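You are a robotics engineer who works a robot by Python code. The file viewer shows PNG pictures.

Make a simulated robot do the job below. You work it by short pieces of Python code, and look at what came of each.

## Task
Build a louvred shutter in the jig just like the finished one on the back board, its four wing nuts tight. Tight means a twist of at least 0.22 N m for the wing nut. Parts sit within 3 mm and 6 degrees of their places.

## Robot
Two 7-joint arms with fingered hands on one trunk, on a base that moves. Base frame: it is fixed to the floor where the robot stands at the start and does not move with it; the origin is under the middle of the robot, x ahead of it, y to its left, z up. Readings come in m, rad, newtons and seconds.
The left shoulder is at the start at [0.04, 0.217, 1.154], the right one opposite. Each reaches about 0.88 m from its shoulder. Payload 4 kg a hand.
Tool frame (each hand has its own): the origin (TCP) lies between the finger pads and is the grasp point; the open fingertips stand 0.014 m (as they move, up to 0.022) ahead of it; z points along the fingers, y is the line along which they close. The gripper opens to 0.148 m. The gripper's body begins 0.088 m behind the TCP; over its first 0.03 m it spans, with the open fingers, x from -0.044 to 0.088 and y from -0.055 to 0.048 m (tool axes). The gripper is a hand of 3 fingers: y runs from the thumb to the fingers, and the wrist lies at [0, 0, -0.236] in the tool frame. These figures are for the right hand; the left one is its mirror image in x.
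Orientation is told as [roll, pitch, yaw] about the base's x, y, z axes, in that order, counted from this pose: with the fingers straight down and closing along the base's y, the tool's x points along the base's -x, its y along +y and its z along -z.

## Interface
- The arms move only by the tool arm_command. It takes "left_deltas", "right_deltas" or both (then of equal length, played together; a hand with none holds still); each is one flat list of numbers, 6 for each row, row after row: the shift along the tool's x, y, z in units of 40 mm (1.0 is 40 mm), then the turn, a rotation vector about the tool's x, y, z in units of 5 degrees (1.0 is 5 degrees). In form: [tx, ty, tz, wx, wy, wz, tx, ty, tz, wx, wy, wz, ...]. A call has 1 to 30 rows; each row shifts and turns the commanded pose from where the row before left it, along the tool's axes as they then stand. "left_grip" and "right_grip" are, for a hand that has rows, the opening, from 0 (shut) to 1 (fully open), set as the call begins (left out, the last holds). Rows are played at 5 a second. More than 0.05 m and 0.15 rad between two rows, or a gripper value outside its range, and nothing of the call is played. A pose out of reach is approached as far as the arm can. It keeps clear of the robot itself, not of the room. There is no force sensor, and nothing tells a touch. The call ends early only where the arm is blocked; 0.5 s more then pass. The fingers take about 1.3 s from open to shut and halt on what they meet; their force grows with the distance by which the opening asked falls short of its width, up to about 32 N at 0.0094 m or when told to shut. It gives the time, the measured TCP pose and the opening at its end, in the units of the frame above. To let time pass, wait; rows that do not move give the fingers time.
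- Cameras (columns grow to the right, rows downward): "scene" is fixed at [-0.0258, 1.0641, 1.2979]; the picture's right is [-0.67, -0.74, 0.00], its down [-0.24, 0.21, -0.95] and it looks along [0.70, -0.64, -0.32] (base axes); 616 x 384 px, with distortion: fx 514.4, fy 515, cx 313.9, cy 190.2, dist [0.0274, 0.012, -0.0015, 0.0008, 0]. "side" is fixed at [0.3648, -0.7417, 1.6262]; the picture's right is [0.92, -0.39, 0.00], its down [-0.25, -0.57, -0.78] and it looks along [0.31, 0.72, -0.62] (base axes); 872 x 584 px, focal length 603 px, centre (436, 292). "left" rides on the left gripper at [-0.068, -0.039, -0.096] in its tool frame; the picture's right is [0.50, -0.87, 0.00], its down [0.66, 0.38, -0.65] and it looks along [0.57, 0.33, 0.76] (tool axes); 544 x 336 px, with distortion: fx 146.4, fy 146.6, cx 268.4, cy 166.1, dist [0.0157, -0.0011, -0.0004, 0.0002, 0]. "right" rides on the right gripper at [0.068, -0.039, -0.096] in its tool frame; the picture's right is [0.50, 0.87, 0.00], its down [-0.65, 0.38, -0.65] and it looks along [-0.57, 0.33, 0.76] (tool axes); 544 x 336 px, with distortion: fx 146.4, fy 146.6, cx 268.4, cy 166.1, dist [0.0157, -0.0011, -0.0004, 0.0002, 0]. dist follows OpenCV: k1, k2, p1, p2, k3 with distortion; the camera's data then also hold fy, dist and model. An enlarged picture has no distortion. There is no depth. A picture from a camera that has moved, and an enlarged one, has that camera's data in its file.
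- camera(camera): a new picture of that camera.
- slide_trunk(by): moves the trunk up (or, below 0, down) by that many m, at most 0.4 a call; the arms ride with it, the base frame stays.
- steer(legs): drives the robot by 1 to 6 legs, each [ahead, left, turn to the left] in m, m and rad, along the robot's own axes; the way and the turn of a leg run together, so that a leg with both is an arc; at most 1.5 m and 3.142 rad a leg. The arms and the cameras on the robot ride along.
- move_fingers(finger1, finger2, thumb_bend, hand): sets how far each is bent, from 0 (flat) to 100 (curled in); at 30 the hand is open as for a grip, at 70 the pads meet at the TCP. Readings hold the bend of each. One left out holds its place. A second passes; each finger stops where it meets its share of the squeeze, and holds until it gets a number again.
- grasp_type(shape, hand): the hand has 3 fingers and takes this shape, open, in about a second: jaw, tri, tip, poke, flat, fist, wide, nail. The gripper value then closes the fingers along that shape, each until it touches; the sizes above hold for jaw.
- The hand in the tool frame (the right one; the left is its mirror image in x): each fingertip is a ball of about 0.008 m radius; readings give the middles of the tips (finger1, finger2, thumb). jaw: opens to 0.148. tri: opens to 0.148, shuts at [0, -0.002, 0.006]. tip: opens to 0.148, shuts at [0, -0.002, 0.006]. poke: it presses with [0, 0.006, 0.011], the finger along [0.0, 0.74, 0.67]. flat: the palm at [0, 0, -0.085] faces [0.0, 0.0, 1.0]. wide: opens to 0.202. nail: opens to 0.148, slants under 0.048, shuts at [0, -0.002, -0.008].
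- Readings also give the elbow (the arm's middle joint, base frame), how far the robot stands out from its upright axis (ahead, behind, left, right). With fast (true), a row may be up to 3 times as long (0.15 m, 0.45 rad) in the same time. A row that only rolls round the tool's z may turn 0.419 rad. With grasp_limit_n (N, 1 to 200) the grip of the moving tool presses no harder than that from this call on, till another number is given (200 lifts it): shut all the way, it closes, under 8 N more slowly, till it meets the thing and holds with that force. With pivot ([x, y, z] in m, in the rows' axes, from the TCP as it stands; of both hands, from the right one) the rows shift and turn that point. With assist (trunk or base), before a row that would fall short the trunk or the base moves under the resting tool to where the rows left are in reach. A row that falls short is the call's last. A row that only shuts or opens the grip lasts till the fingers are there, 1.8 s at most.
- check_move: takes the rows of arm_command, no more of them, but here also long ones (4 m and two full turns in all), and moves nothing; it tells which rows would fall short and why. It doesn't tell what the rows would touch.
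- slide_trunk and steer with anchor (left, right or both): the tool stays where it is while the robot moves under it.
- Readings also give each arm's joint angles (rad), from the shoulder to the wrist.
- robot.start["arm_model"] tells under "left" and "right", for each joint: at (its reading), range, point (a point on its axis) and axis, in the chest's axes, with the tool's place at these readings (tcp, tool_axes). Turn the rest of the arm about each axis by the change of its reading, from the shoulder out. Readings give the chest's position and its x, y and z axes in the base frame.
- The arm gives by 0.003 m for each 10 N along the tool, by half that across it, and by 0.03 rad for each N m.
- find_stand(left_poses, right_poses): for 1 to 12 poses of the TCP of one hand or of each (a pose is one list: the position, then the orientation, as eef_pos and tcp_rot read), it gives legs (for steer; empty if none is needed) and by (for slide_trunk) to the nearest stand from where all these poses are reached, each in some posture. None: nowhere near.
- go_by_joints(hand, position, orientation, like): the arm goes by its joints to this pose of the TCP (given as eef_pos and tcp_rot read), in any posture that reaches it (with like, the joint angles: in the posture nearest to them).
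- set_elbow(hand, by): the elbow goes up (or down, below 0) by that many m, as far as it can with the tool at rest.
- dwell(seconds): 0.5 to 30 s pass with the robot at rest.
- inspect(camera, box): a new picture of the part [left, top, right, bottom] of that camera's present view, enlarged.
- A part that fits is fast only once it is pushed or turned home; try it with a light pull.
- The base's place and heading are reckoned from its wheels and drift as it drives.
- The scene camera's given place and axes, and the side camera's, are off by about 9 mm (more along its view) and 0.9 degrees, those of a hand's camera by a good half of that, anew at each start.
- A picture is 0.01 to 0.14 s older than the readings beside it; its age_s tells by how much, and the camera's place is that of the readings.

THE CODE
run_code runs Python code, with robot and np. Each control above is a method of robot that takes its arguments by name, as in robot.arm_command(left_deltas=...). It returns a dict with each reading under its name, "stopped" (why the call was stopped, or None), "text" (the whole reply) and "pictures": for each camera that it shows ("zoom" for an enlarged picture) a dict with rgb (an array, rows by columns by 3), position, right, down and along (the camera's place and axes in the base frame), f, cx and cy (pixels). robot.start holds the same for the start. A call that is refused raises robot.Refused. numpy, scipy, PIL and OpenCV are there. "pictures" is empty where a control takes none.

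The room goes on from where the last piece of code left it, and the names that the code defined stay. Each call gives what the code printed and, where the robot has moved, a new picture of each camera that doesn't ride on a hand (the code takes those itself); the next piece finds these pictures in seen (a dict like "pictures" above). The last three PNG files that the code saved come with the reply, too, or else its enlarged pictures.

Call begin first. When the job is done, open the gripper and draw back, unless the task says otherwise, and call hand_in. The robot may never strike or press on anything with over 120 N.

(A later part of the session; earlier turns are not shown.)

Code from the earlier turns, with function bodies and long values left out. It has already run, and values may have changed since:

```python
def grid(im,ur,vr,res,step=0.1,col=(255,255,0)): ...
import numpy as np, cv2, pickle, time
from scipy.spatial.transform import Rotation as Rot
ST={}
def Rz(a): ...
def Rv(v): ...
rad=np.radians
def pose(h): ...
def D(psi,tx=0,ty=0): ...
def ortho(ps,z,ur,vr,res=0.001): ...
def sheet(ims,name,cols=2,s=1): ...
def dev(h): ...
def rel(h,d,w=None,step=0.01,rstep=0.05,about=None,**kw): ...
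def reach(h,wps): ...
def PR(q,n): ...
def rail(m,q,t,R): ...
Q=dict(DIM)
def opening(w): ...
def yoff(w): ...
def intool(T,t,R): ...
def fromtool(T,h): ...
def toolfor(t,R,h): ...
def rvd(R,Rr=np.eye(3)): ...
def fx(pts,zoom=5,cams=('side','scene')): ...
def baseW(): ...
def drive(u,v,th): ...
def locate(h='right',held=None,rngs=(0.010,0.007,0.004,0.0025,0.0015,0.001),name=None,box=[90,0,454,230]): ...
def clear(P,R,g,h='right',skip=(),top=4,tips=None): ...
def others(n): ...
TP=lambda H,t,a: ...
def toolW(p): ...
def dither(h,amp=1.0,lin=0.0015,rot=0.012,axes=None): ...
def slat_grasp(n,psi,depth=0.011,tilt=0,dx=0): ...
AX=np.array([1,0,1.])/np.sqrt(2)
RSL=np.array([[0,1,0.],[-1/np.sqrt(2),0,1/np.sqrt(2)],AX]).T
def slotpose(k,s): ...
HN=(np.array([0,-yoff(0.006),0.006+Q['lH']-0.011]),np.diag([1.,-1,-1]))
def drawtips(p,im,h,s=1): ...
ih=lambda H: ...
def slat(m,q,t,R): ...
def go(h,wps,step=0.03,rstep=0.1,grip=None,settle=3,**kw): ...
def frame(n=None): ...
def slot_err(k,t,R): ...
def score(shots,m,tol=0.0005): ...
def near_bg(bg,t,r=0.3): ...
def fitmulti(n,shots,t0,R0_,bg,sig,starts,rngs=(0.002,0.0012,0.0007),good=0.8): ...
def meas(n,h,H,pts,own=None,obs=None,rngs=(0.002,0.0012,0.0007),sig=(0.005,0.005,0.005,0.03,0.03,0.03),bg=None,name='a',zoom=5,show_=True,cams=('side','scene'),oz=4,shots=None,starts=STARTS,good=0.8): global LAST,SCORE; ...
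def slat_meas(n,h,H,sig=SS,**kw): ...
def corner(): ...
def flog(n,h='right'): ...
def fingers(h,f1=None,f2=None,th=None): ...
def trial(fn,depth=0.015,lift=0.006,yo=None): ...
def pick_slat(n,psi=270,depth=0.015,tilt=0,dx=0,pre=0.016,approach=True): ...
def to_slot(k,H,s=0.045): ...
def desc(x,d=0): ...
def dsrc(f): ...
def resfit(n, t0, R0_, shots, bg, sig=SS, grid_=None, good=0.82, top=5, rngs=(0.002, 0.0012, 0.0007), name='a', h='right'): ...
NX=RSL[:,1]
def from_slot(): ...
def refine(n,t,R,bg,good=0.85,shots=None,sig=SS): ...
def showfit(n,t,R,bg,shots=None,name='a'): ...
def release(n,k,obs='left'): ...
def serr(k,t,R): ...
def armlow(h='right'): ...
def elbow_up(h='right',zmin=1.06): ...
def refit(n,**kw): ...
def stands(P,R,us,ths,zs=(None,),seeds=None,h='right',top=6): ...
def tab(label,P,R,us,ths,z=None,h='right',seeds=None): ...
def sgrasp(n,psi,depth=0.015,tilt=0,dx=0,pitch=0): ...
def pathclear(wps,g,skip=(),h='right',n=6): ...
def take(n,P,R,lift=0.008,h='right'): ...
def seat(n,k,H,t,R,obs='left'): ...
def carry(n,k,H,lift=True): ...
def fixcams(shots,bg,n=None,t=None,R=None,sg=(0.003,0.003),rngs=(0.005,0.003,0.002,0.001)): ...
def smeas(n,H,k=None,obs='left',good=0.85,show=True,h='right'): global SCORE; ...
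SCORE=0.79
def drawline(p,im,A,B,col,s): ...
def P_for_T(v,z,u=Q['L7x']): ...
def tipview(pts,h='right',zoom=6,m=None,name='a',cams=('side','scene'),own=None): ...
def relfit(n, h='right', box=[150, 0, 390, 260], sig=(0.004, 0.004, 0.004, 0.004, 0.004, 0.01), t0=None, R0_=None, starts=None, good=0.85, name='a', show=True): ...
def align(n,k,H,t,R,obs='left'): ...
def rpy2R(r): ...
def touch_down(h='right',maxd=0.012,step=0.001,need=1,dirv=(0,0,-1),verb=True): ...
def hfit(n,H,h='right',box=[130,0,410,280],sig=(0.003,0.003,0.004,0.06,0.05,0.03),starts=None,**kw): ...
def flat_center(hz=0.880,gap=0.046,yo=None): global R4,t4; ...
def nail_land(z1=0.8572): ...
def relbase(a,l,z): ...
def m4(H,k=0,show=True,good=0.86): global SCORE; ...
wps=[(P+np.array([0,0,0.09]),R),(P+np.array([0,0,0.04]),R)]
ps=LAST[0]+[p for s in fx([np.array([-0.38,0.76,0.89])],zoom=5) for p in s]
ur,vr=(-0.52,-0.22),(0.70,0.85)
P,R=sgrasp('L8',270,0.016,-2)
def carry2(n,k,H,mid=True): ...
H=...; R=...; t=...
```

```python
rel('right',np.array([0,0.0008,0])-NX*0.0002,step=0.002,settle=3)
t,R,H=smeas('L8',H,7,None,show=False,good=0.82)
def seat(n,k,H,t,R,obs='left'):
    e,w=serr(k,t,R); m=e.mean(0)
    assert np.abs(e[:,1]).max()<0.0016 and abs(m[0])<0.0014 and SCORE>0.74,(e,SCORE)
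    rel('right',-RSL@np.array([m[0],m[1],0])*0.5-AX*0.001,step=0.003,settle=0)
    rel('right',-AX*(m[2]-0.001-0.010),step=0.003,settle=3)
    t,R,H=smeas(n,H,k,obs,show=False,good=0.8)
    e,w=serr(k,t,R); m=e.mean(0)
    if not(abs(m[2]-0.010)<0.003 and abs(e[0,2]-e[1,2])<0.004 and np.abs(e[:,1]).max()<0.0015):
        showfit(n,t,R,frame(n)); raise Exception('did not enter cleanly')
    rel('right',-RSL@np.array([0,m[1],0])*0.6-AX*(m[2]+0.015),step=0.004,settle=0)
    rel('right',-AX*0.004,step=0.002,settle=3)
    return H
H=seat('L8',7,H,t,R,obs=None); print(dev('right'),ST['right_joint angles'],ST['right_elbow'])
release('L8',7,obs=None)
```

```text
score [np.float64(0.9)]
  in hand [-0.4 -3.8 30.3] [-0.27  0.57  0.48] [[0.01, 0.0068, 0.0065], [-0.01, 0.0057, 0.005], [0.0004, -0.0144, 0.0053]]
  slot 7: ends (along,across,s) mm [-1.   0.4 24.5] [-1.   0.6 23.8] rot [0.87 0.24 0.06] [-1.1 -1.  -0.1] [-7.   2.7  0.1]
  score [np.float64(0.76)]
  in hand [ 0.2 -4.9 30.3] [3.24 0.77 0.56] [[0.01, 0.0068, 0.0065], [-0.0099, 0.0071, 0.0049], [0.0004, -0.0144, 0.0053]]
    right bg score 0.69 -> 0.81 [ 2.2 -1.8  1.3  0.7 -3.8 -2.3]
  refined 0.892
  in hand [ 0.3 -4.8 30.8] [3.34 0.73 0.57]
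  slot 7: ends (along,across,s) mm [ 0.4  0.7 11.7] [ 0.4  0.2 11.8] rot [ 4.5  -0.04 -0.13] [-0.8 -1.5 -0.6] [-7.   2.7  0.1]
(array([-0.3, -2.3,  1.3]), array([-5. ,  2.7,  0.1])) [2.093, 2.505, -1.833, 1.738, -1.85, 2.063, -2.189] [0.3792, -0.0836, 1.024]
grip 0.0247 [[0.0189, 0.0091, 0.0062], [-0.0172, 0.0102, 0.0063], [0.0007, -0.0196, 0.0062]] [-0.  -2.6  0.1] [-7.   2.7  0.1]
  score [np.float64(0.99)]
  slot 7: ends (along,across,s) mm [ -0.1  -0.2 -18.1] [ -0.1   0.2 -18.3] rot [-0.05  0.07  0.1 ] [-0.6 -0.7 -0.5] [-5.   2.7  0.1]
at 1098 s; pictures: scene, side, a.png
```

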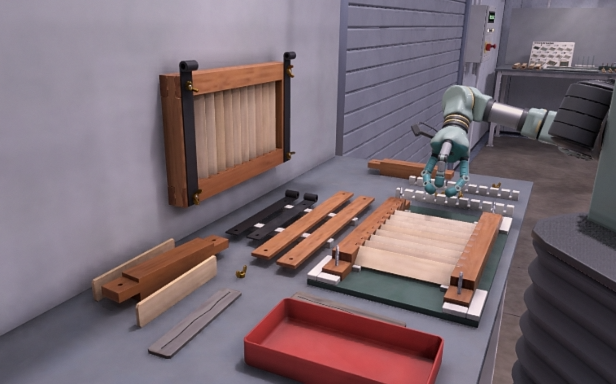

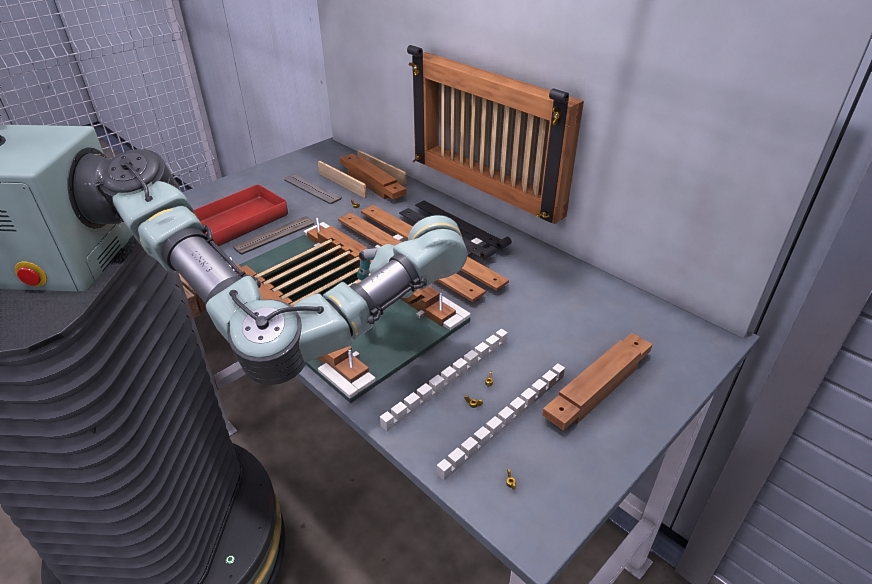

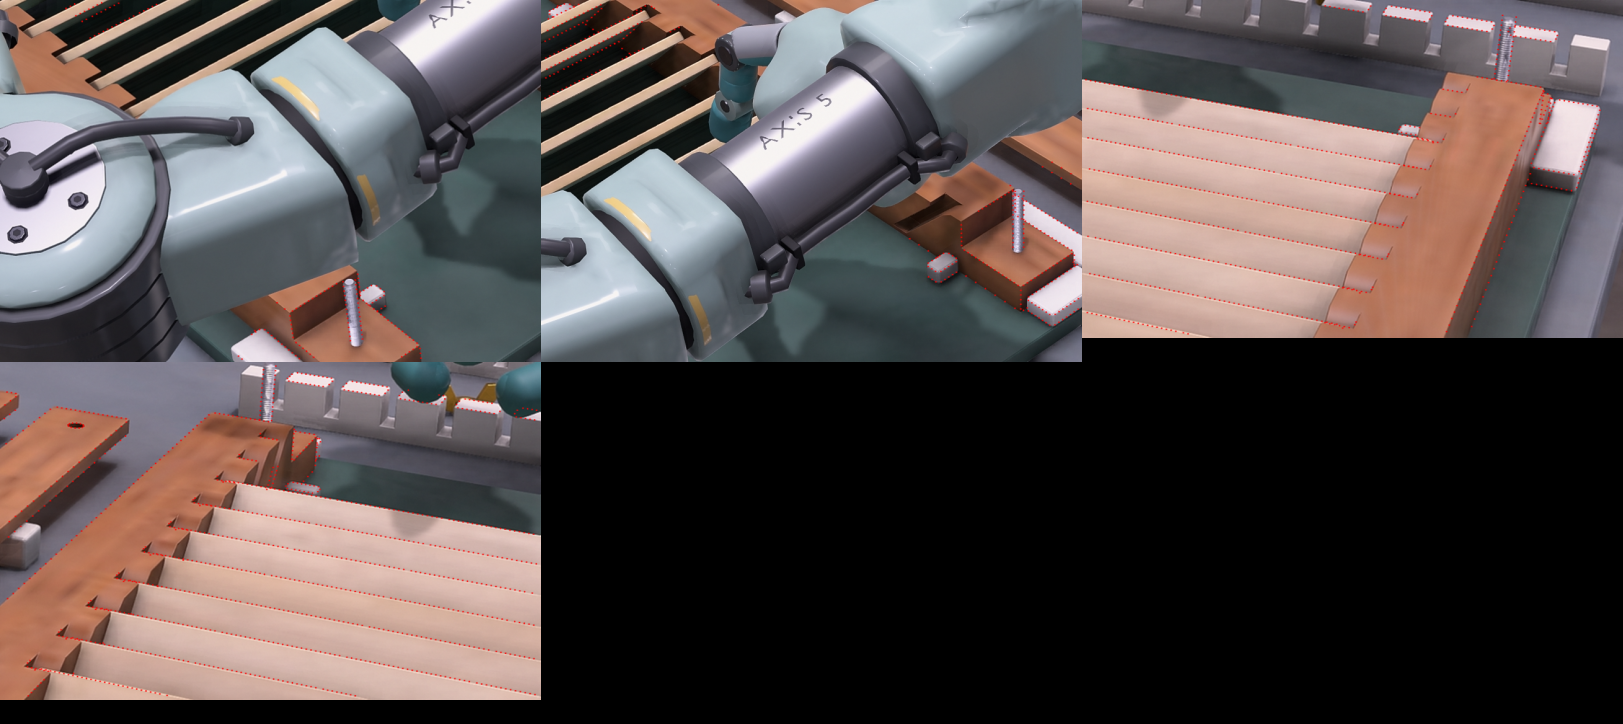

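```python
def smeas(n,H,k=None,obs='left',good=0.85,show=True,h='right'):
    global SCORE
    bg=frame(n)
    t,R,H1=slat_meas(n,h,H,obs=obs,bg=bg,show_=False,rngs=(0.003,0.0015,0.0007),good=good,starts=[(0,0,0,0,0,0)])
    fixcams(LAST,bg,n,t,R)
    own=[s for s in LAST if s[0]['cam']==h][0][0]
    t0,Ra=fromtool(toolW(own),H1 if SCORE>0.75 else H)
    a=refine(n,t0,Ra,bg,good)
    if a[0]<good:
        b=refine(n,t,R,bg,good)
        if b[0]>a[0]: a=b
    SCORE,t,R=a
    H1=intool(toolW(own),t,R)
    print('  in hand',np.round(H1[0]*1000,1),rvd(H1[1],np.diag([1.,-1,-1])))
    if k is not None: slot_err(k,t,R)
    if show: showfit(n,t,R,bg)
    return t,R,H1
P,R=sgrasp('L9',270,0.016,10)
wps=[(np.array([0.08,0.63,1.0]),D(345,0,15)),(np.array([-0.15,0.74,1.0]),D(300)),(P+np.array([0,-0.01,0.09]),R),(P+np.array([0,0,0.035]),R)]
print(pathclear(wps,opening(0.016)),reach('right',wps+[(P,R)]))
go('right',wps,grip=opening(0.016),settle=4)
refit('L9'); print(ST['right_joint angles'],dev('right'))
P,R=sgrasp('L9',270,0.016,10); print(pathclear([(P,R)],opening(0.016)))
showfit('L9',*PR(Q,'L9'),others('L9'))
```

```text
[('L9', 12.1), ('R2', 26.2), ('bench', 47.0), ('L8', 57.2)] (True, 'every row is in reach')
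  score [np.float64(0.93)]
L9 [-0.3836  0.9187  0.8494] [0.16 0.26 0.51]
[1.573, 0.682, -1.663, 1.011, -2.187, 1.686, 0.559] (array([ 0.6, -1.2, -1.3]), array([-0.5, -1. , -3.9]))
[('L9', 3.4), ('R2', 4.5), ('bench', 12.0)]
at 1104 s; pictures: scene, side, a.png
```

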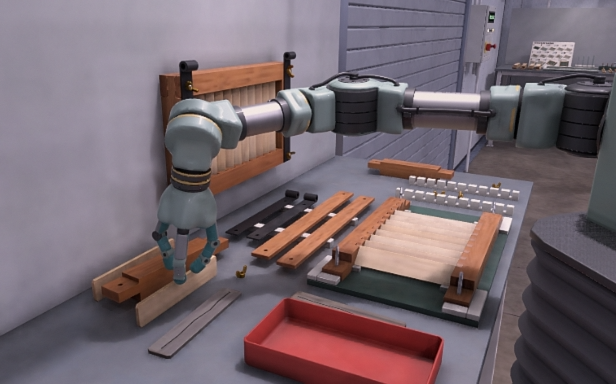

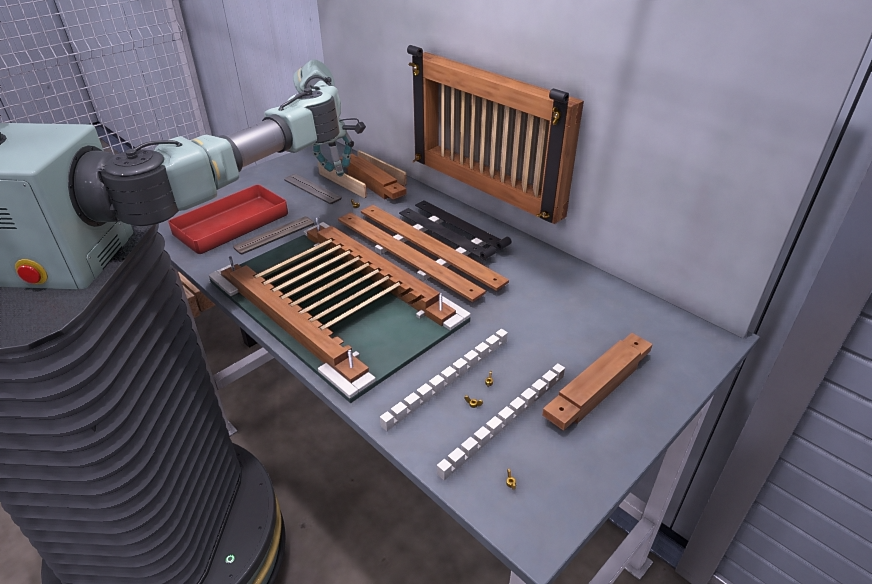

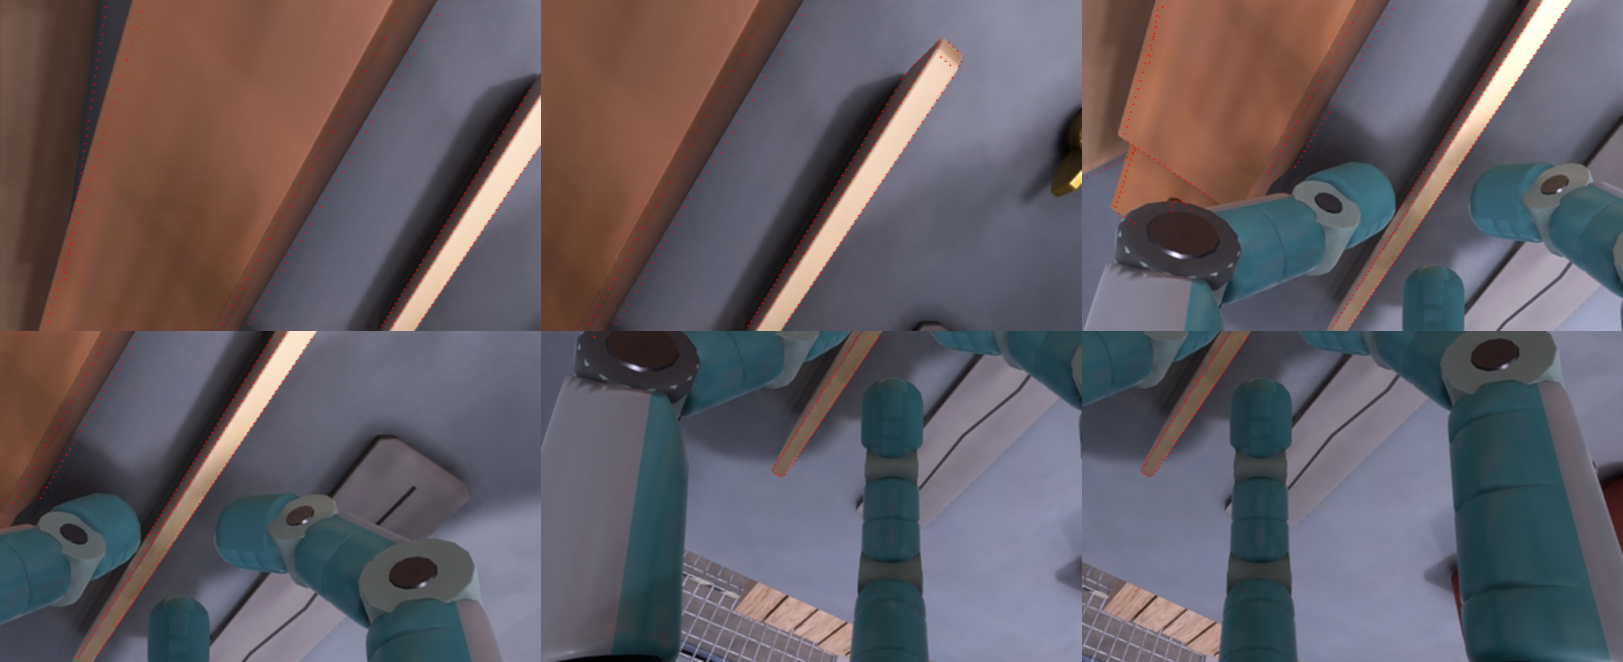

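```python
t,R,H=take('L9',P,R); print(t)
```

```text
fixto [ 0.4  0.4 -1.1] [ 2.5  0.  -6.2]
fixto [-0.5 -1.2 -0.3] [2.5 5.  3.8]
grip 0.0107 [[0.0112, 0.0061, 0.0043], [-0.01, 0.006, 0.0048], [-0.001, -0.0132, 0.0058]] [-0.4 -0.6  0.4] [-5.6 -6.  -1.4]
  score [np.float64(0.8)]
  in hand [-1.3 -4.2 29.5] [ 1.13 -0.57  0.23] [[0.0108, 0.0068, 0.0052], [-0.0106, 0.0058, 0.005], [-0.0007, -0.0138, 0.0049]]
[-0.3841  0.9221  0.8566]
at 1113 s; pictures: scene, side, a.png
```

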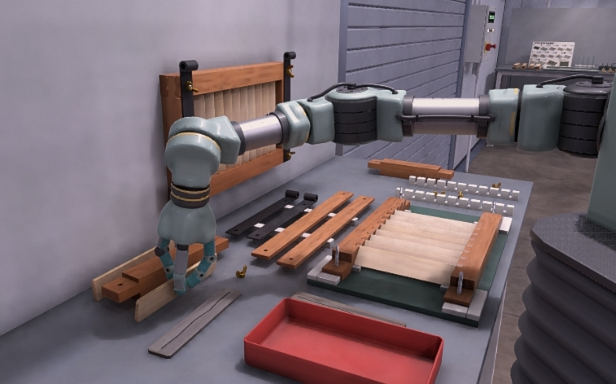

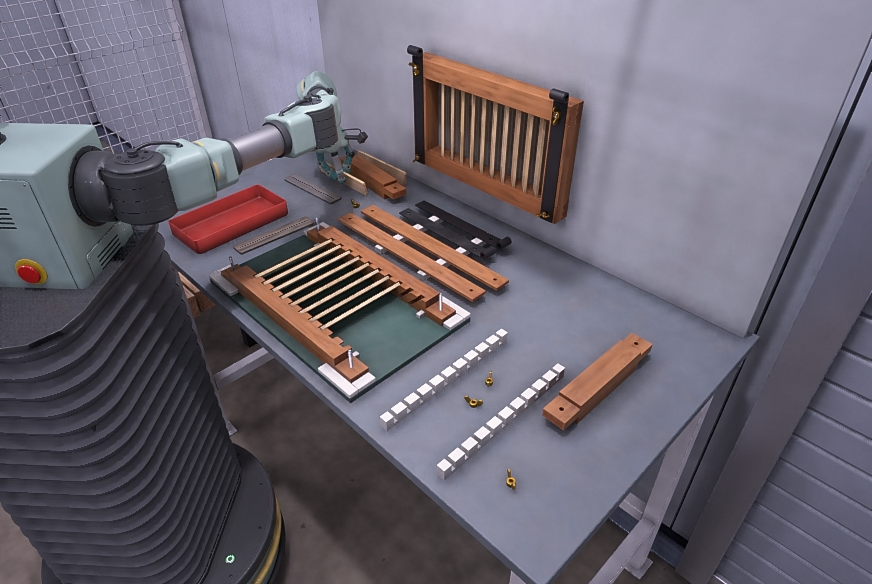

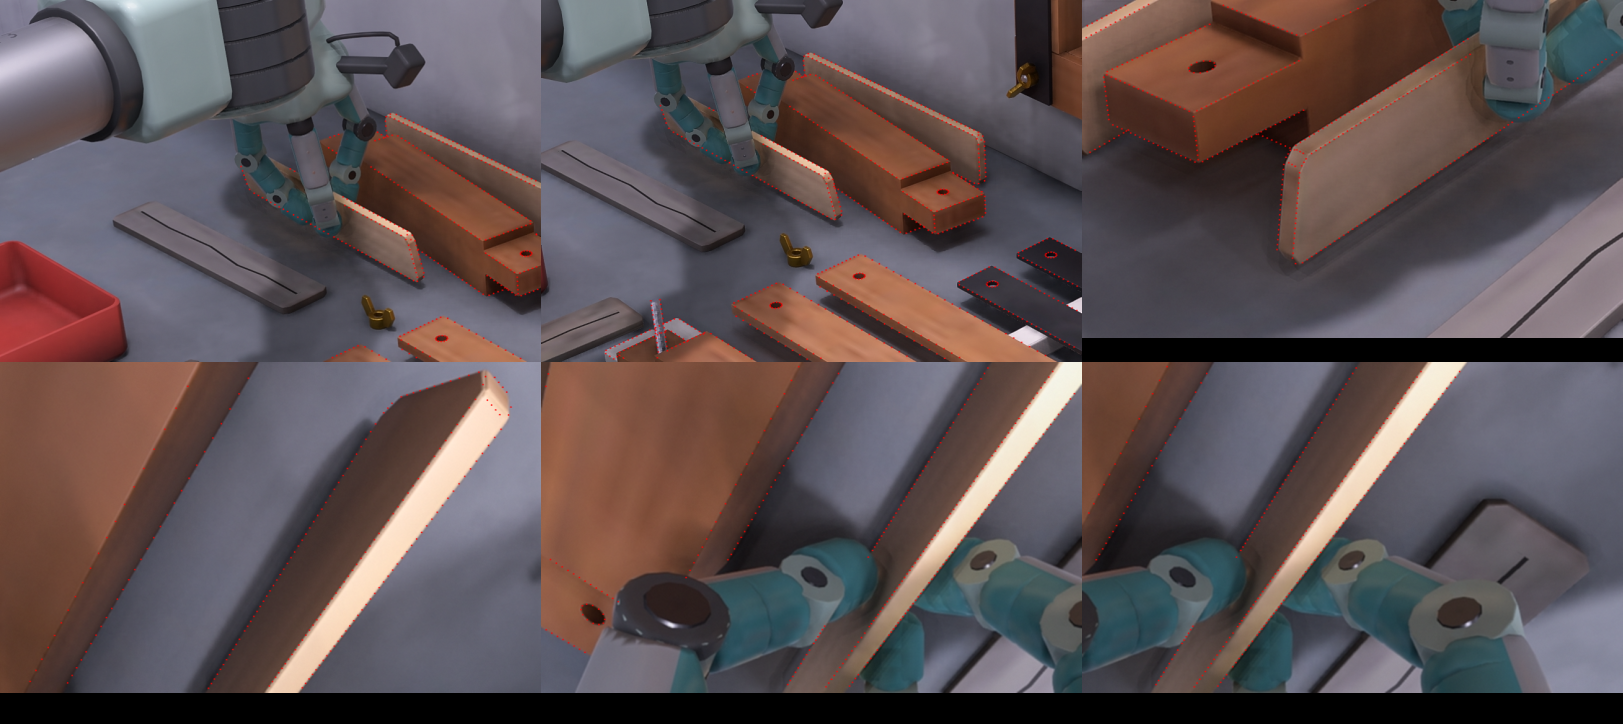

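```python
rel('right',np.array([0,-0.015,0.05]),step=0.008,settle=0)
go('right',[(np.array([-0.36,0.85,0.98]),D(275)),(np.array([-0.30,0.72,1.0]),D(330))],step=0.02,settle=1)
drive(-0.05,0.16,15)
print(pose('right')[0],pose('left')[0])
go('left',[(np.array([-0.14,0.43,1.05]),D(340))],settle=3)
_=locate('left',held=('L9','right',H))
def carry2(n,k,H,mid=True,obs='left'):
    w=Rot.from_matrix(H[1]@HN[1].T).as_rotvec(); w[0]=-0.035
    Hc=(np.array([H[0][0],-0.003,np.clip(H[0][2],0.029,0.038)]),Rv(w*np.array([1,0.6,0.5]))@HN[1])
    P,R=toolfor(*slotpose(k,0.054),Hc)
    wps=[(np.array([-0.15,0.72,0.99]),D(300))] if mid else []
    wps+=[(np.array([P[0]-0.02,0.62,0.995]),D(355,0,15)),(P+np.array([0.015,0,0.025]),R),(P,R)]
    print(reach('right',wps+[toolfor(*slotpose(k,-0.021),Hc)]),clear(*toolfor(*slotpose(k,-0.02),Hc),opening(0.015)))
    go('right',wps,step=0.018,rstep=0.07,settle=4)
    elbow_up()
    print(ST['right_joint angles'],ST['right_elbow'],ST['right_fingertips'])
    return smeas(n,Hc,k,obs=obs,good=0.82)
t,R,H=carry2('L9',8,H,mid=False)
if SCORE>0.77: t,R,H=align('L9',8,H,t,R)
```

```text
base [-0.046  0.162 15.412] None []
[0.1486 0.6831 1.0018] [-0.5027  0.3785  1.0303]
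locate n 2263 med 0.20 shift [-2.3  -0.72  0.03] base [-0.0487  0.1612 15.4432]
(True, 'every row is in reach') [('L8', -0.8), ('mat', 1.8), ('bench', 13.8), ('jig', 28.8)]
[1.532, 1.606, -1.78, 2.039, -1.19, 1.051, -1.496] [0.5205, -0.3213, 1.1631] [[0.0108, 0.0067, 0.0048], [-0.0101, 0.0065, 0.0048], [-0.0003, -0.0133, 0.0065]]
  score [np.float64(0.83)]
  in hand [-0.4 -1.8 30.8] [-4.06  1.05  1.12] [[0.0108, 0.0067, 0.0048], [-0.0101, 0.0065, 0.0048], [-0.0003, -0.0133, 0.0065]]
    right bg score 0.44 -> 0.78 [ 2.  -0.7 -1.  -2.  -1.9 -1.1]
    left bg score 0.86 -> 0.86 [-0.9  0.2  0.3  1.1 -0.3 -0.9]
  refined 0.886
  in hand [-0.3 -1.7 31.2] [-3.99  1.11  1.13]
  slot 8: ends (along,across,s) mm [-0.4  0.  50.8] [-0.5 -4.4 55.4] rot [-1.96 -1.36 -1.34] [ 0.2 -1.7 -0.8] [-2.6  0.6 -2.9]
  score [np.float64(0.84)]
  in hand [-0.2 -1.6 31.4] [-3.99  1.1   1.15] [[0.0108, 0.0067, 0.0048], [-0.0101, 0.0065, 0.0048], [-0.0003, -0.0133, 0.0065]]
    right bg score 0.79 -> 0.80 [ 1.2 -0.7  0.5 -0.7 -1.6  0.3]
    left bg score 0.82 -> 0.82 [-0.8  0.2 -0.1  1.3 -0.6 -0.8]
  refined 0.884
  in hand [-0.3 -1.6 31.3] [-4.03  1.18  1.12]
  slot 8: ends (along,across,s) mm [-0.2 -0.1 40.9] [-0.2 -1.6 41.4] rot [-0.41 -0.13 -0.45] [ 1.1 -1.  -0.9] [-7.6 -3.4 -6.8]
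  score [np.float64(0.82)]
  in hand [-0.2 -1.6 31.4] [-4.    1.17  1.14] [[0.0108, 0.0067, 0.0048], [-0.0101, 0.0065, 0.0048], [-0.0003, -0.0133, 0.0065]]
    right bg score 0.40 -> 0.79 [ 1.  -1.1 -1.2  0.1 -3.   1. ]
    left bg score 0.82 -> 0.82 [-0.6  0.1  0.1  1.2 -0.4 -0.5]
  refined 0.888
  in hand [-0.3 -1.6 31.3] [-4.06  1.2   1.11]
  slot 8: ends (along,across,s) mm [-0.1 -0.5 37.3] [-0.1  0.1 37.5] rot [-0.19 -0.06  0.17] [ 0.3 -1.  -0.8] [-3.5 -2.2 -1.8]
  score [np.float64(0.86)]
  in hand [-0.3 -1.7 31.4] [-3.87  1.14  1.24] [[0.0108, 0.0067, 0.0048], [-0.0101, 0.0065, 0.0048], [-0.0003, -0.0133, 0.0065]]
    right bg score 0.32 -> 0.77 [ 1.6  0.2 -0.8 -0.9 -1.3 -1.1]
    left bg score 0.84 -> 0.85 [-0.8  0.2  0.1  1.2 -0.3 -0.8]
  refined 0.89
  in hand [-0.3 -1.7 31.3] [-3.88  1.1   1.25]
  slot 8: ends (along,across,s) mm [-0.3 -0.3 23.8] [-0.3 -0.2 23.8] rot [0.01 0.01 0.03] [ 0.7 -1.2 -1.3] [-3.5 -2.2 -1.8]
at 1137 s; pictures: scene, side, a.png
```

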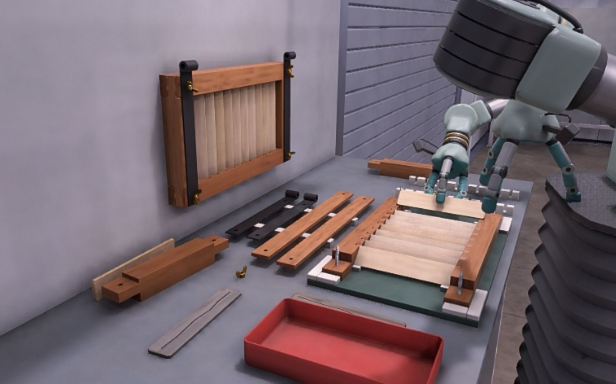

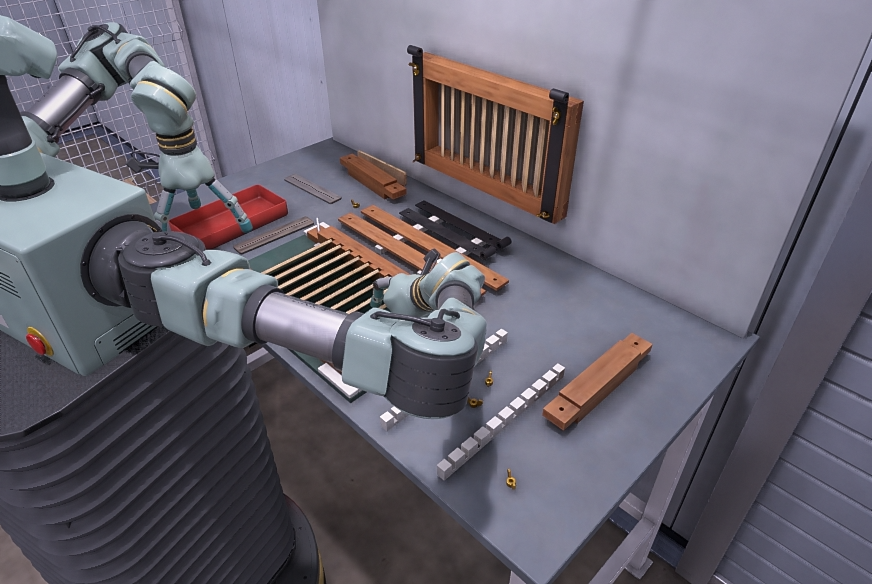

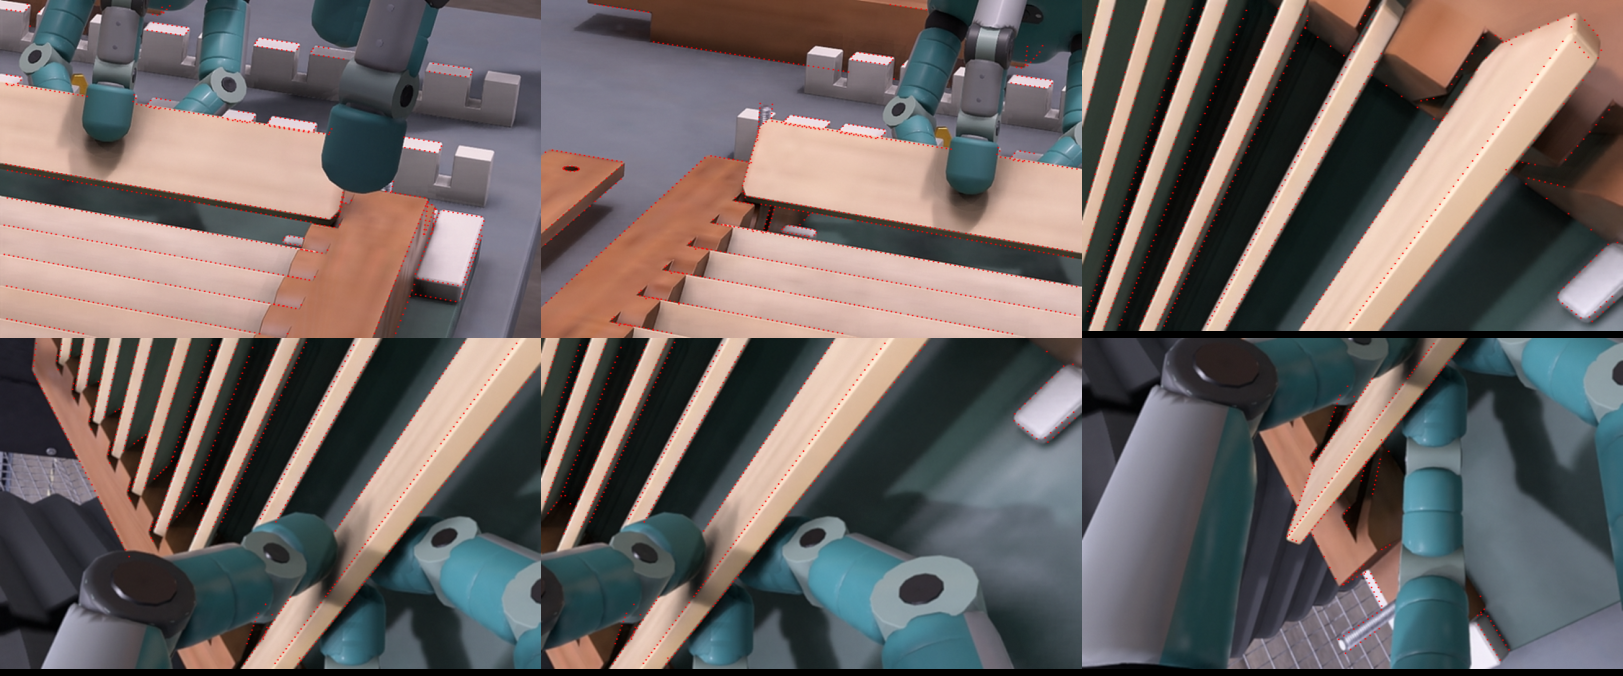

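```python
def seat(n,k,H,t,R,obs='left'):
    e,w=serr(k,t,R); m=e.mean(0)
    assert np.abs(e[:,1]).max()<0.0016 and abs(m[0])<0.0014 and SCORE>0.74,(e,SCORE)
    rel('right',-RSL@np.array([m[0],m[1],0])*0.5-AX*0.001,step=0.003,settle=0)
    rel('right',-AX*(m[2]-0.001-0.010),step=0.003,settle=3)
    t,R,H=smeas(n,H,k,obs,show=False,good=0.8)
    e,w=serr(k,t,R); m=e.mean(0)
    if not(abs(m[2]-0.010)<0.003 and abs(e[0,2]-e[1,2])<0.004 and np.abs(e[:,1]).max()<0.0015):
        showfit(n,t,R,frame(n)); raise Exception('did not enter cleanly')
    rel('right',-RSL@np.array([0,m[1],0])*0.6-AX*(m[2]+0.0145),step=0.004,settle=3)
    return H
H=seat('L9',8,H,t,R); print(dev('right'),ST['right_joint angles'],ST['right_elbow'])
release('L9',8)
t,R=PR(Q,'R2'); print(t,np.degrees(Q['R2a']))
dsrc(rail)
for psi in (270,90):
  for tilt in (0,10):
    for zg in (0.875,0.882):
        Rg=Rv(R[:,0]*rad(tilt))@Rz(Q['R2a'])@D(psi)
        c0=np.array([t[0],t[1],zg]); Pg=c0+Rg@np.array([0,yoff(0.05),-0.006])
        print(psi,tilt,zg,np.round(Rg[:,2],2),clear(Pg,Rg,opening(0.052),top=3))
Rg=Rz(Q['R2a'])@D(270); tab('R2',np.array([t[0],t[1]-0.01,0.885]),Rg,[-0.32,-0.26],[45,55,65])
```

```text
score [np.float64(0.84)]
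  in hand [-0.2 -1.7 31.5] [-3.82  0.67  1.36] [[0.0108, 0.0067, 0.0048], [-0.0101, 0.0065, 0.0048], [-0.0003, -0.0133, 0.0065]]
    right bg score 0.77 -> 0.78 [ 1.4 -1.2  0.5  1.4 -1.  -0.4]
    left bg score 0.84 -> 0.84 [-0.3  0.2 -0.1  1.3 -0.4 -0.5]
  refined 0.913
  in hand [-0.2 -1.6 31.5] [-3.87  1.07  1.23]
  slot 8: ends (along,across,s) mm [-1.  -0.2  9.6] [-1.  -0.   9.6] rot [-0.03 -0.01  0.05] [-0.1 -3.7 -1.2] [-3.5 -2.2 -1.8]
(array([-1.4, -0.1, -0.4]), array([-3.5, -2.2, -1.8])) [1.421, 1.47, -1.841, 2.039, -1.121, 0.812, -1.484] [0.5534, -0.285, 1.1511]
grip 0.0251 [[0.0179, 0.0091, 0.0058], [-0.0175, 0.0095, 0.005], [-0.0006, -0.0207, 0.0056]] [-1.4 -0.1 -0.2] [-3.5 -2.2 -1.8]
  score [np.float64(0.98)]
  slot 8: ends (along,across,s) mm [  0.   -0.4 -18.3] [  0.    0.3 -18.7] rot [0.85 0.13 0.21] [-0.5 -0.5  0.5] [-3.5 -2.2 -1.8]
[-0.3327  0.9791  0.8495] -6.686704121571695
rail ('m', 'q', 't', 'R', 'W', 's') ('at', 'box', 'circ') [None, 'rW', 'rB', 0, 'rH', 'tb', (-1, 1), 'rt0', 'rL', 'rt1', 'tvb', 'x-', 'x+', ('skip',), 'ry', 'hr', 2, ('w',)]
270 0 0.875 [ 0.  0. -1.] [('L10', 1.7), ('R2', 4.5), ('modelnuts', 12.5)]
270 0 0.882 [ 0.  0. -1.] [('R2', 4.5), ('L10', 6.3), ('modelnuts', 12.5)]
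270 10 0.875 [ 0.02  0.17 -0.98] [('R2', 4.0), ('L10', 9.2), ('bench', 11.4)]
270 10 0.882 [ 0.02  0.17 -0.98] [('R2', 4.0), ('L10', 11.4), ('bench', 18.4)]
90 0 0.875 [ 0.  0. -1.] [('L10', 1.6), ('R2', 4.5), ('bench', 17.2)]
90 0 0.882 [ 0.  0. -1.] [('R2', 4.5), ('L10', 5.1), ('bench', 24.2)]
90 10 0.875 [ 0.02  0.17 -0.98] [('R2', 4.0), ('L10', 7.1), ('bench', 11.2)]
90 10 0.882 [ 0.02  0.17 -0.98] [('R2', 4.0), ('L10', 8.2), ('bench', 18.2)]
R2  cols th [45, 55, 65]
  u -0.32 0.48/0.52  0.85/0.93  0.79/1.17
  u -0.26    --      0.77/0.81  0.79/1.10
at 1146 s; pictures: scene, side, a.png
```

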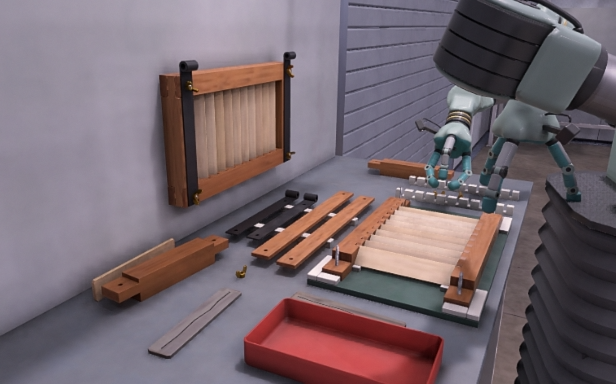

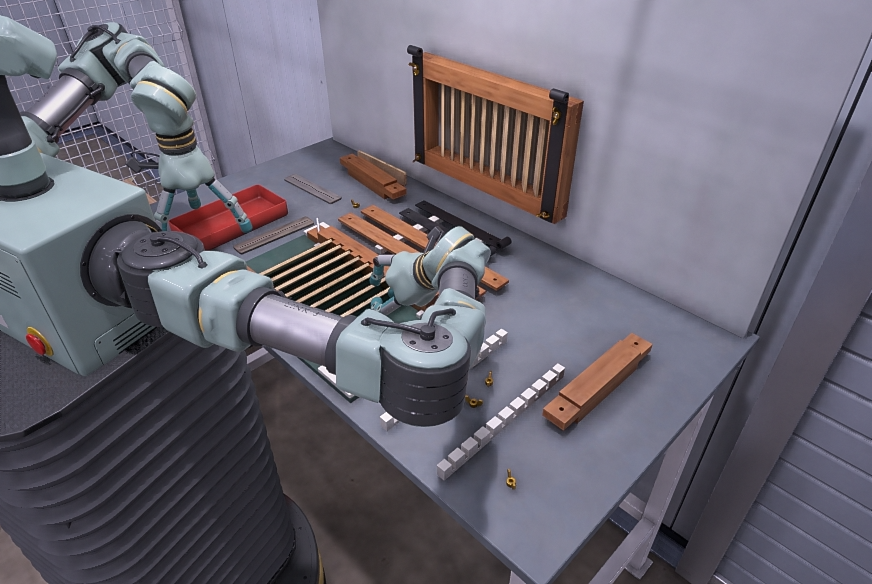

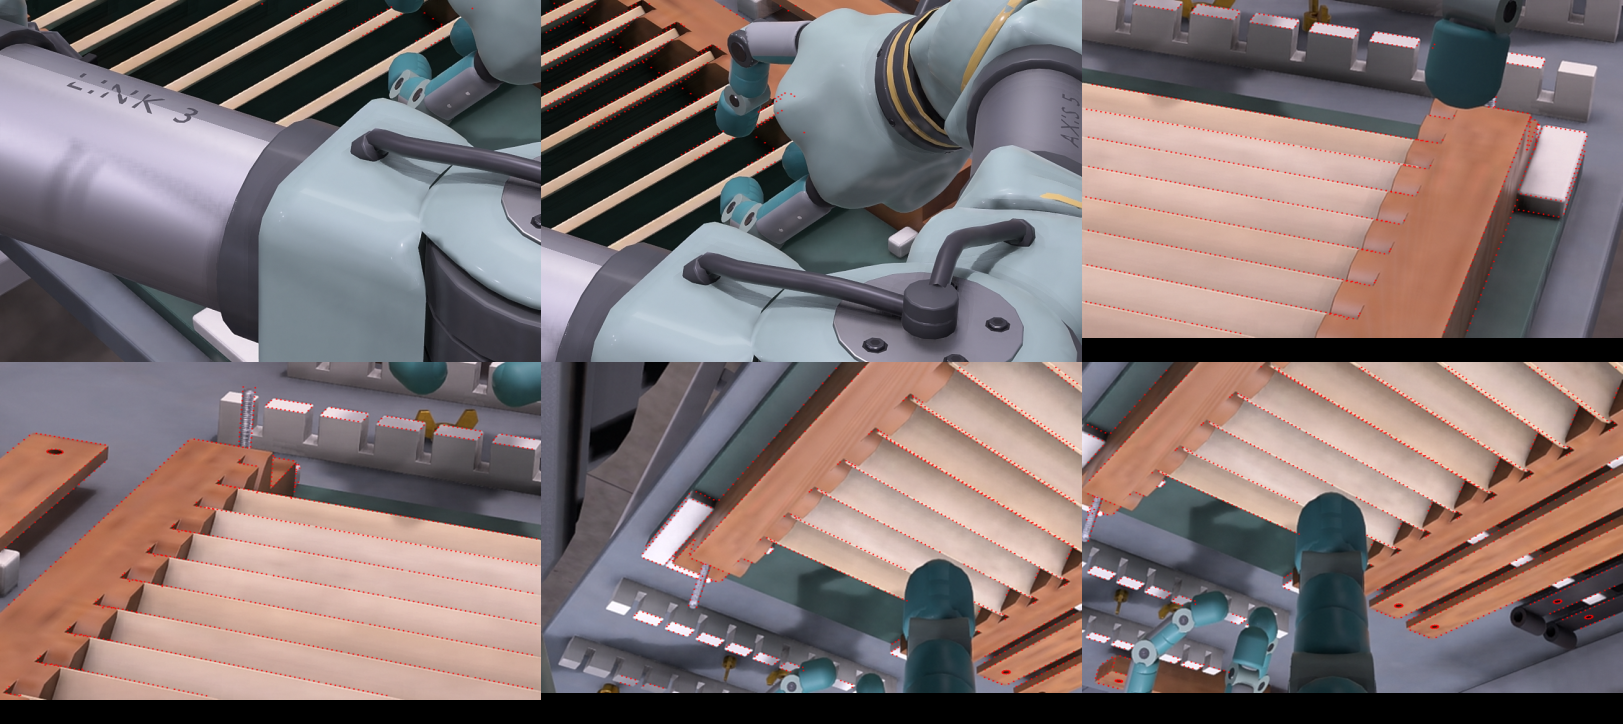

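```python
from PIL import Image
a=robot.camera(camera='side'); b=robot.camera(camera='scene')
Image.fromarray(a['pictures']['side']['rgb']).resize((1744,1168),Image.LANCZOS).save('a.png')
Image.fromarray(b['pictures']['scene']['rgb']).resize((1232,768),Image.LANCZOS).save('b.png')
print(pose('right'),pose('left'),baseW())
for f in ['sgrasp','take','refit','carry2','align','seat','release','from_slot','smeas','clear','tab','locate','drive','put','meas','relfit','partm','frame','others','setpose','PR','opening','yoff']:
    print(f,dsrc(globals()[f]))
```

```text
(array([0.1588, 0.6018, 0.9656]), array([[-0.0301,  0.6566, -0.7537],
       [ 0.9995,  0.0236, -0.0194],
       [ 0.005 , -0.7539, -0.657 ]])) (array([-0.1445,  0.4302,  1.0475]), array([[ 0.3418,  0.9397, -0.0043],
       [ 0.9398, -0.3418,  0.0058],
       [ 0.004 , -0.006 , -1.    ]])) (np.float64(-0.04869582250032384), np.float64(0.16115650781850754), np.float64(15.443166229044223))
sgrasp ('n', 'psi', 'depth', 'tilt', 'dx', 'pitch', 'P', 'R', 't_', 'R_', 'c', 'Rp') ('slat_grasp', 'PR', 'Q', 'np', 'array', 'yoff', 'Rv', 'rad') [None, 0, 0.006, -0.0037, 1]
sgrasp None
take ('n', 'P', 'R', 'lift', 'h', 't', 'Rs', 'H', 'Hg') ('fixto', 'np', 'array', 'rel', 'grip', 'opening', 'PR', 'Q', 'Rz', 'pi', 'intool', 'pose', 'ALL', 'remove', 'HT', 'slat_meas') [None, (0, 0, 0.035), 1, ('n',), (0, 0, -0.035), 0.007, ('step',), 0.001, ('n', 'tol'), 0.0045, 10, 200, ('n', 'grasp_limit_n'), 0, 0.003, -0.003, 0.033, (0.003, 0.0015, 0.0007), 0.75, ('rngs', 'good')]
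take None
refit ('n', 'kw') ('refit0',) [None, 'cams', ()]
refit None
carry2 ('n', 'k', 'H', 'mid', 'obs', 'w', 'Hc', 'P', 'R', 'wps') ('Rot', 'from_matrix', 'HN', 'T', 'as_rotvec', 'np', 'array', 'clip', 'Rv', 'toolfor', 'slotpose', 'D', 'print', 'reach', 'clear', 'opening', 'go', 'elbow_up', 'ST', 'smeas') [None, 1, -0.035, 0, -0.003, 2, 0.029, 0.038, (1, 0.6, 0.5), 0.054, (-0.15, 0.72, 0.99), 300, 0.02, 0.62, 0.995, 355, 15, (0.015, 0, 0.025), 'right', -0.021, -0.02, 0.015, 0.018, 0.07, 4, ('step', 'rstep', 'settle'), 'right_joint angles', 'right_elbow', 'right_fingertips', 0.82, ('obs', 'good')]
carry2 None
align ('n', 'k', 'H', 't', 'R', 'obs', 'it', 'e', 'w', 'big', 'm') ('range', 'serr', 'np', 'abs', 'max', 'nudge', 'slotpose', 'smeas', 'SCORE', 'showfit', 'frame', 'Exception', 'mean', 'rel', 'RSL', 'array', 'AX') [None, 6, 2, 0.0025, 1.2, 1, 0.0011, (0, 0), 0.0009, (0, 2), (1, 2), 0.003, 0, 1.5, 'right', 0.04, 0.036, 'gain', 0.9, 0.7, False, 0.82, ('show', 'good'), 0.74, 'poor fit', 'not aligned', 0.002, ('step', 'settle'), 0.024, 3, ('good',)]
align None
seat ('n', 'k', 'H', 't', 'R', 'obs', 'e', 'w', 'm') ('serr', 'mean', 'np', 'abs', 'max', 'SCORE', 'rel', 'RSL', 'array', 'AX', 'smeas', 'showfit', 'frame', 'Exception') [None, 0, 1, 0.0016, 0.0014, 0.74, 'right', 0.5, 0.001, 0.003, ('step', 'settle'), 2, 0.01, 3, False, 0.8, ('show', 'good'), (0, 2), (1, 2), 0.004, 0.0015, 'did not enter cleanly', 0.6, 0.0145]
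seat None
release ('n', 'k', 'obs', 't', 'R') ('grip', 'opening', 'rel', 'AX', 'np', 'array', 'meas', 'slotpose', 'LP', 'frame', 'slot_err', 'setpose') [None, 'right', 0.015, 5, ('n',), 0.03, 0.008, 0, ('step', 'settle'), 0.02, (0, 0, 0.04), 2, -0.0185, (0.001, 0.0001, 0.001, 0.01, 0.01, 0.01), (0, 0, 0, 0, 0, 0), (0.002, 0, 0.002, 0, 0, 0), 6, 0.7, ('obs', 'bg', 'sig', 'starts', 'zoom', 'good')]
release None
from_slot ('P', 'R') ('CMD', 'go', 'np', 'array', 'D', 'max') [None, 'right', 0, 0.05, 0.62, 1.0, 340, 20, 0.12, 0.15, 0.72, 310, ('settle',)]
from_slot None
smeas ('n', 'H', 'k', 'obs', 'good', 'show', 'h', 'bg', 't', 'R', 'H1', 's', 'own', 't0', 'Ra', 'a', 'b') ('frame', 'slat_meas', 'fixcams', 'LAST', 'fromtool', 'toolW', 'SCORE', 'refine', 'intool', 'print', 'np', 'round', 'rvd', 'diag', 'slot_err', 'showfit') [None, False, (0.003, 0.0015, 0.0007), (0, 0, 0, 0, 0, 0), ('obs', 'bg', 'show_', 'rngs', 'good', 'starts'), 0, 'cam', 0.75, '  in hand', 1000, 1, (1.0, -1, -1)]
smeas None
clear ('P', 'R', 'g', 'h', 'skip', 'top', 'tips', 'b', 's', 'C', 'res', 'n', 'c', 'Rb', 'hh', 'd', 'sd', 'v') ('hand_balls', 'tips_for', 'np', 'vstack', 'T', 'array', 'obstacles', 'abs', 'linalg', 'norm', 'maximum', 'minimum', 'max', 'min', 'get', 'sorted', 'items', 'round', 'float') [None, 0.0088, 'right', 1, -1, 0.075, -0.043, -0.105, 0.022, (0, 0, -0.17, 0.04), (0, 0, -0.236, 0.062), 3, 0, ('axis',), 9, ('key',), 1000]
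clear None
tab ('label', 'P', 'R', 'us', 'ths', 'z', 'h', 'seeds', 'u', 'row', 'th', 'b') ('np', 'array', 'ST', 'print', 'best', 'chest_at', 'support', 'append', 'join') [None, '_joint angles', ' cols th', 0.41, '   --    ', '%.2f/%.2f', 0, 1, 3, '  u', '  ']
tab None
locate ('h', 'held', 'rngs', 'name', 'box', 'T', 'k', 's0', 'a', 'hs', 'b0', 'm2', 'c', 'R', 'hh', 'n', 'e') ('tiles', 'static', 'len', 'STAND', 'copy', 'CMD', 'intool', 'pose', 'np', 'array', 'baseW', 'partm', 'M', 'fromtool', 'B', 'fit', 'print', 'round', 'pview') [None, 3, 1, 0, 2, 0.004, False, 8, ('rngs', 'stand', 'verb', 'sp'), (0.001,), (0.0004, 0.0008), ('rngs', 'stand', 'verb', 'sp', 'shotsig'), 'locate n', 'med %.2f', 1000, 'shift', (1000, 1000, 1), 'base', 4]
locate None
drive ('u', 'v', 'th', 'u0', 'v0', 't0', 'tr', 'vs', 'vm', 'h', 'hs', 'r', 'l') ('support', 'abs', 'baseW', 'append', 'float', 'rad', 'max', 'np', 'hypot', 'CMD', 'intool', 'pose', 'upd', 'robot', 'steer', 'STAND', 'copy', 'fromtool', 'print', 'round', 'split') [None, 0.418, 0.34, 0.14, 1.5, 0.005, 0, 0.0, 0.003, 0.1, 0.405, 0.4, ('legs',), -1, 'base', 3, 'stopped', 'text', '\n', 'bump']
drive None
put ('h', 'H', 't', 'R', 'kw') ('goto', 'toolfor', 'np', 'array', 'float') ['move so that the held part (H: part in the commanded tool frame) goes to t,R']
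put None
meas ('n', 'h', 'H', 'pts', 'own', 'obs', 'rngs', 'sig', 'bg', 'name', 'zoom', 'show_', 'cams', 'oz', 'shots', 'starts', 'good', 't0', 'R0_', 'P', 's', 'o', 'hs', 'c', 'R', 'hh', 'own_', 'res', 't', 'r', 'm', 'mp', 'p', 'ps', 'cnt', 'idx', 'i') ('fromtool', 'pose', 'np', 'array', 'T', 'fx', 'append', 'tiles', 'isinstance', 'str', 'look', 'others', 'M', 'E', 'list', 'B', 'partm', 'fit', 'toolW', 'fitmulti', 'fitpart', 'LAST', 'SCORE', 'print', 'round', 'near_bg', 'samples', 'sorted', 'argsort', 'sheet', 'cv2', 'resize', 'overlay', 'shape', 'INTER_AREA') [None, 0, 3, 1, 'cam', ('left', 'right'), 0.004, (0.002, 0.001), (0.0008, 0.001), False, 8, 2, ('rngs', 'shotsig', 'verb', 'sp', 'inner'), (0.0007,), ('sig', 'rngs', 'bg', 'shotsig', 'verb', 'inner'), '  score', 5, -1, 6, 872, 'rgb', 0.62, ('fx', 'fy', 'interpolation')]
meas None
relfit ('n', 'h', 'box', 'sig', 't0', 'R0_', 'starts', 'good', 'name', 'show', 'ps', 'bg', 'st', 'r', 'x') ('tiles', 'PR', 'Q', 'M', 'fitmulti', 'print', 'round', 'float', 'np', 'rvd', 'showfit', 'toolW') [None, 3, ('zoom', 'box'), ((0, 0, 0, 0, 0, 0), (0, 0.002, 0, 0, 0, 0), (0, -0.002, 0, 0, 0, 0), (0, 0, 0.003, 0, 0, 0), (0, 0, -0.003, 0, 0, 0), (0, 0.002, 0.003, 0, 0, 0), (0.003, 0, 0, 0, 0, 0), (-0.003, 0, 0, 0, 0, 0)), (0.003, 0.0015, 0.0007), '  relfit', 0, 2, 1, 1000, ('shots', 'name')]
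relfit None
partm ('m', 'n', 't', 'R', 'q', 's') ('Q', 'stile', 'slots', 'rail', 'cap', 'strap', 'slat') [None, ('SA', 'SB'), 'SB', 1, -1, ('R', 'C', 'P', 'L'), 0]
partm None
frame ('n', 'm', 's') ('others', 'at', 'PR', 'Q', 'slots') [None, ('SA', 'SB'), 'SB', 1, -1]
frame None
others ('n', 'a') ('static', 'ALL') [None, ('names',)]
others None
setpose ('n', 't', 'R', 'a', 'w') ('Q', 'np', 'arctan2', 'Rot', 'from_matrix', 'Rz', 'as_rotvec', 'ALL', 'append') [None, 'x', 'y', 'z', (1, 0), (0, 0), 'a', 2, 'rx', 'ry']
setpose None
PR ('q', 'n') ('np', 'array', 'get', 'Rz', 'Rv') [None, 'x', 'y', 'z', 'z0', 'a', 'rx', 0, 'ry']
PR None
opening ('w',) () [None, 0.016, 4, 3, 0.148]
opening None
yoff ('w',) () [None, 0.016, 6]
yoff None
at 1146 s; pictures: a.png, b.png
```

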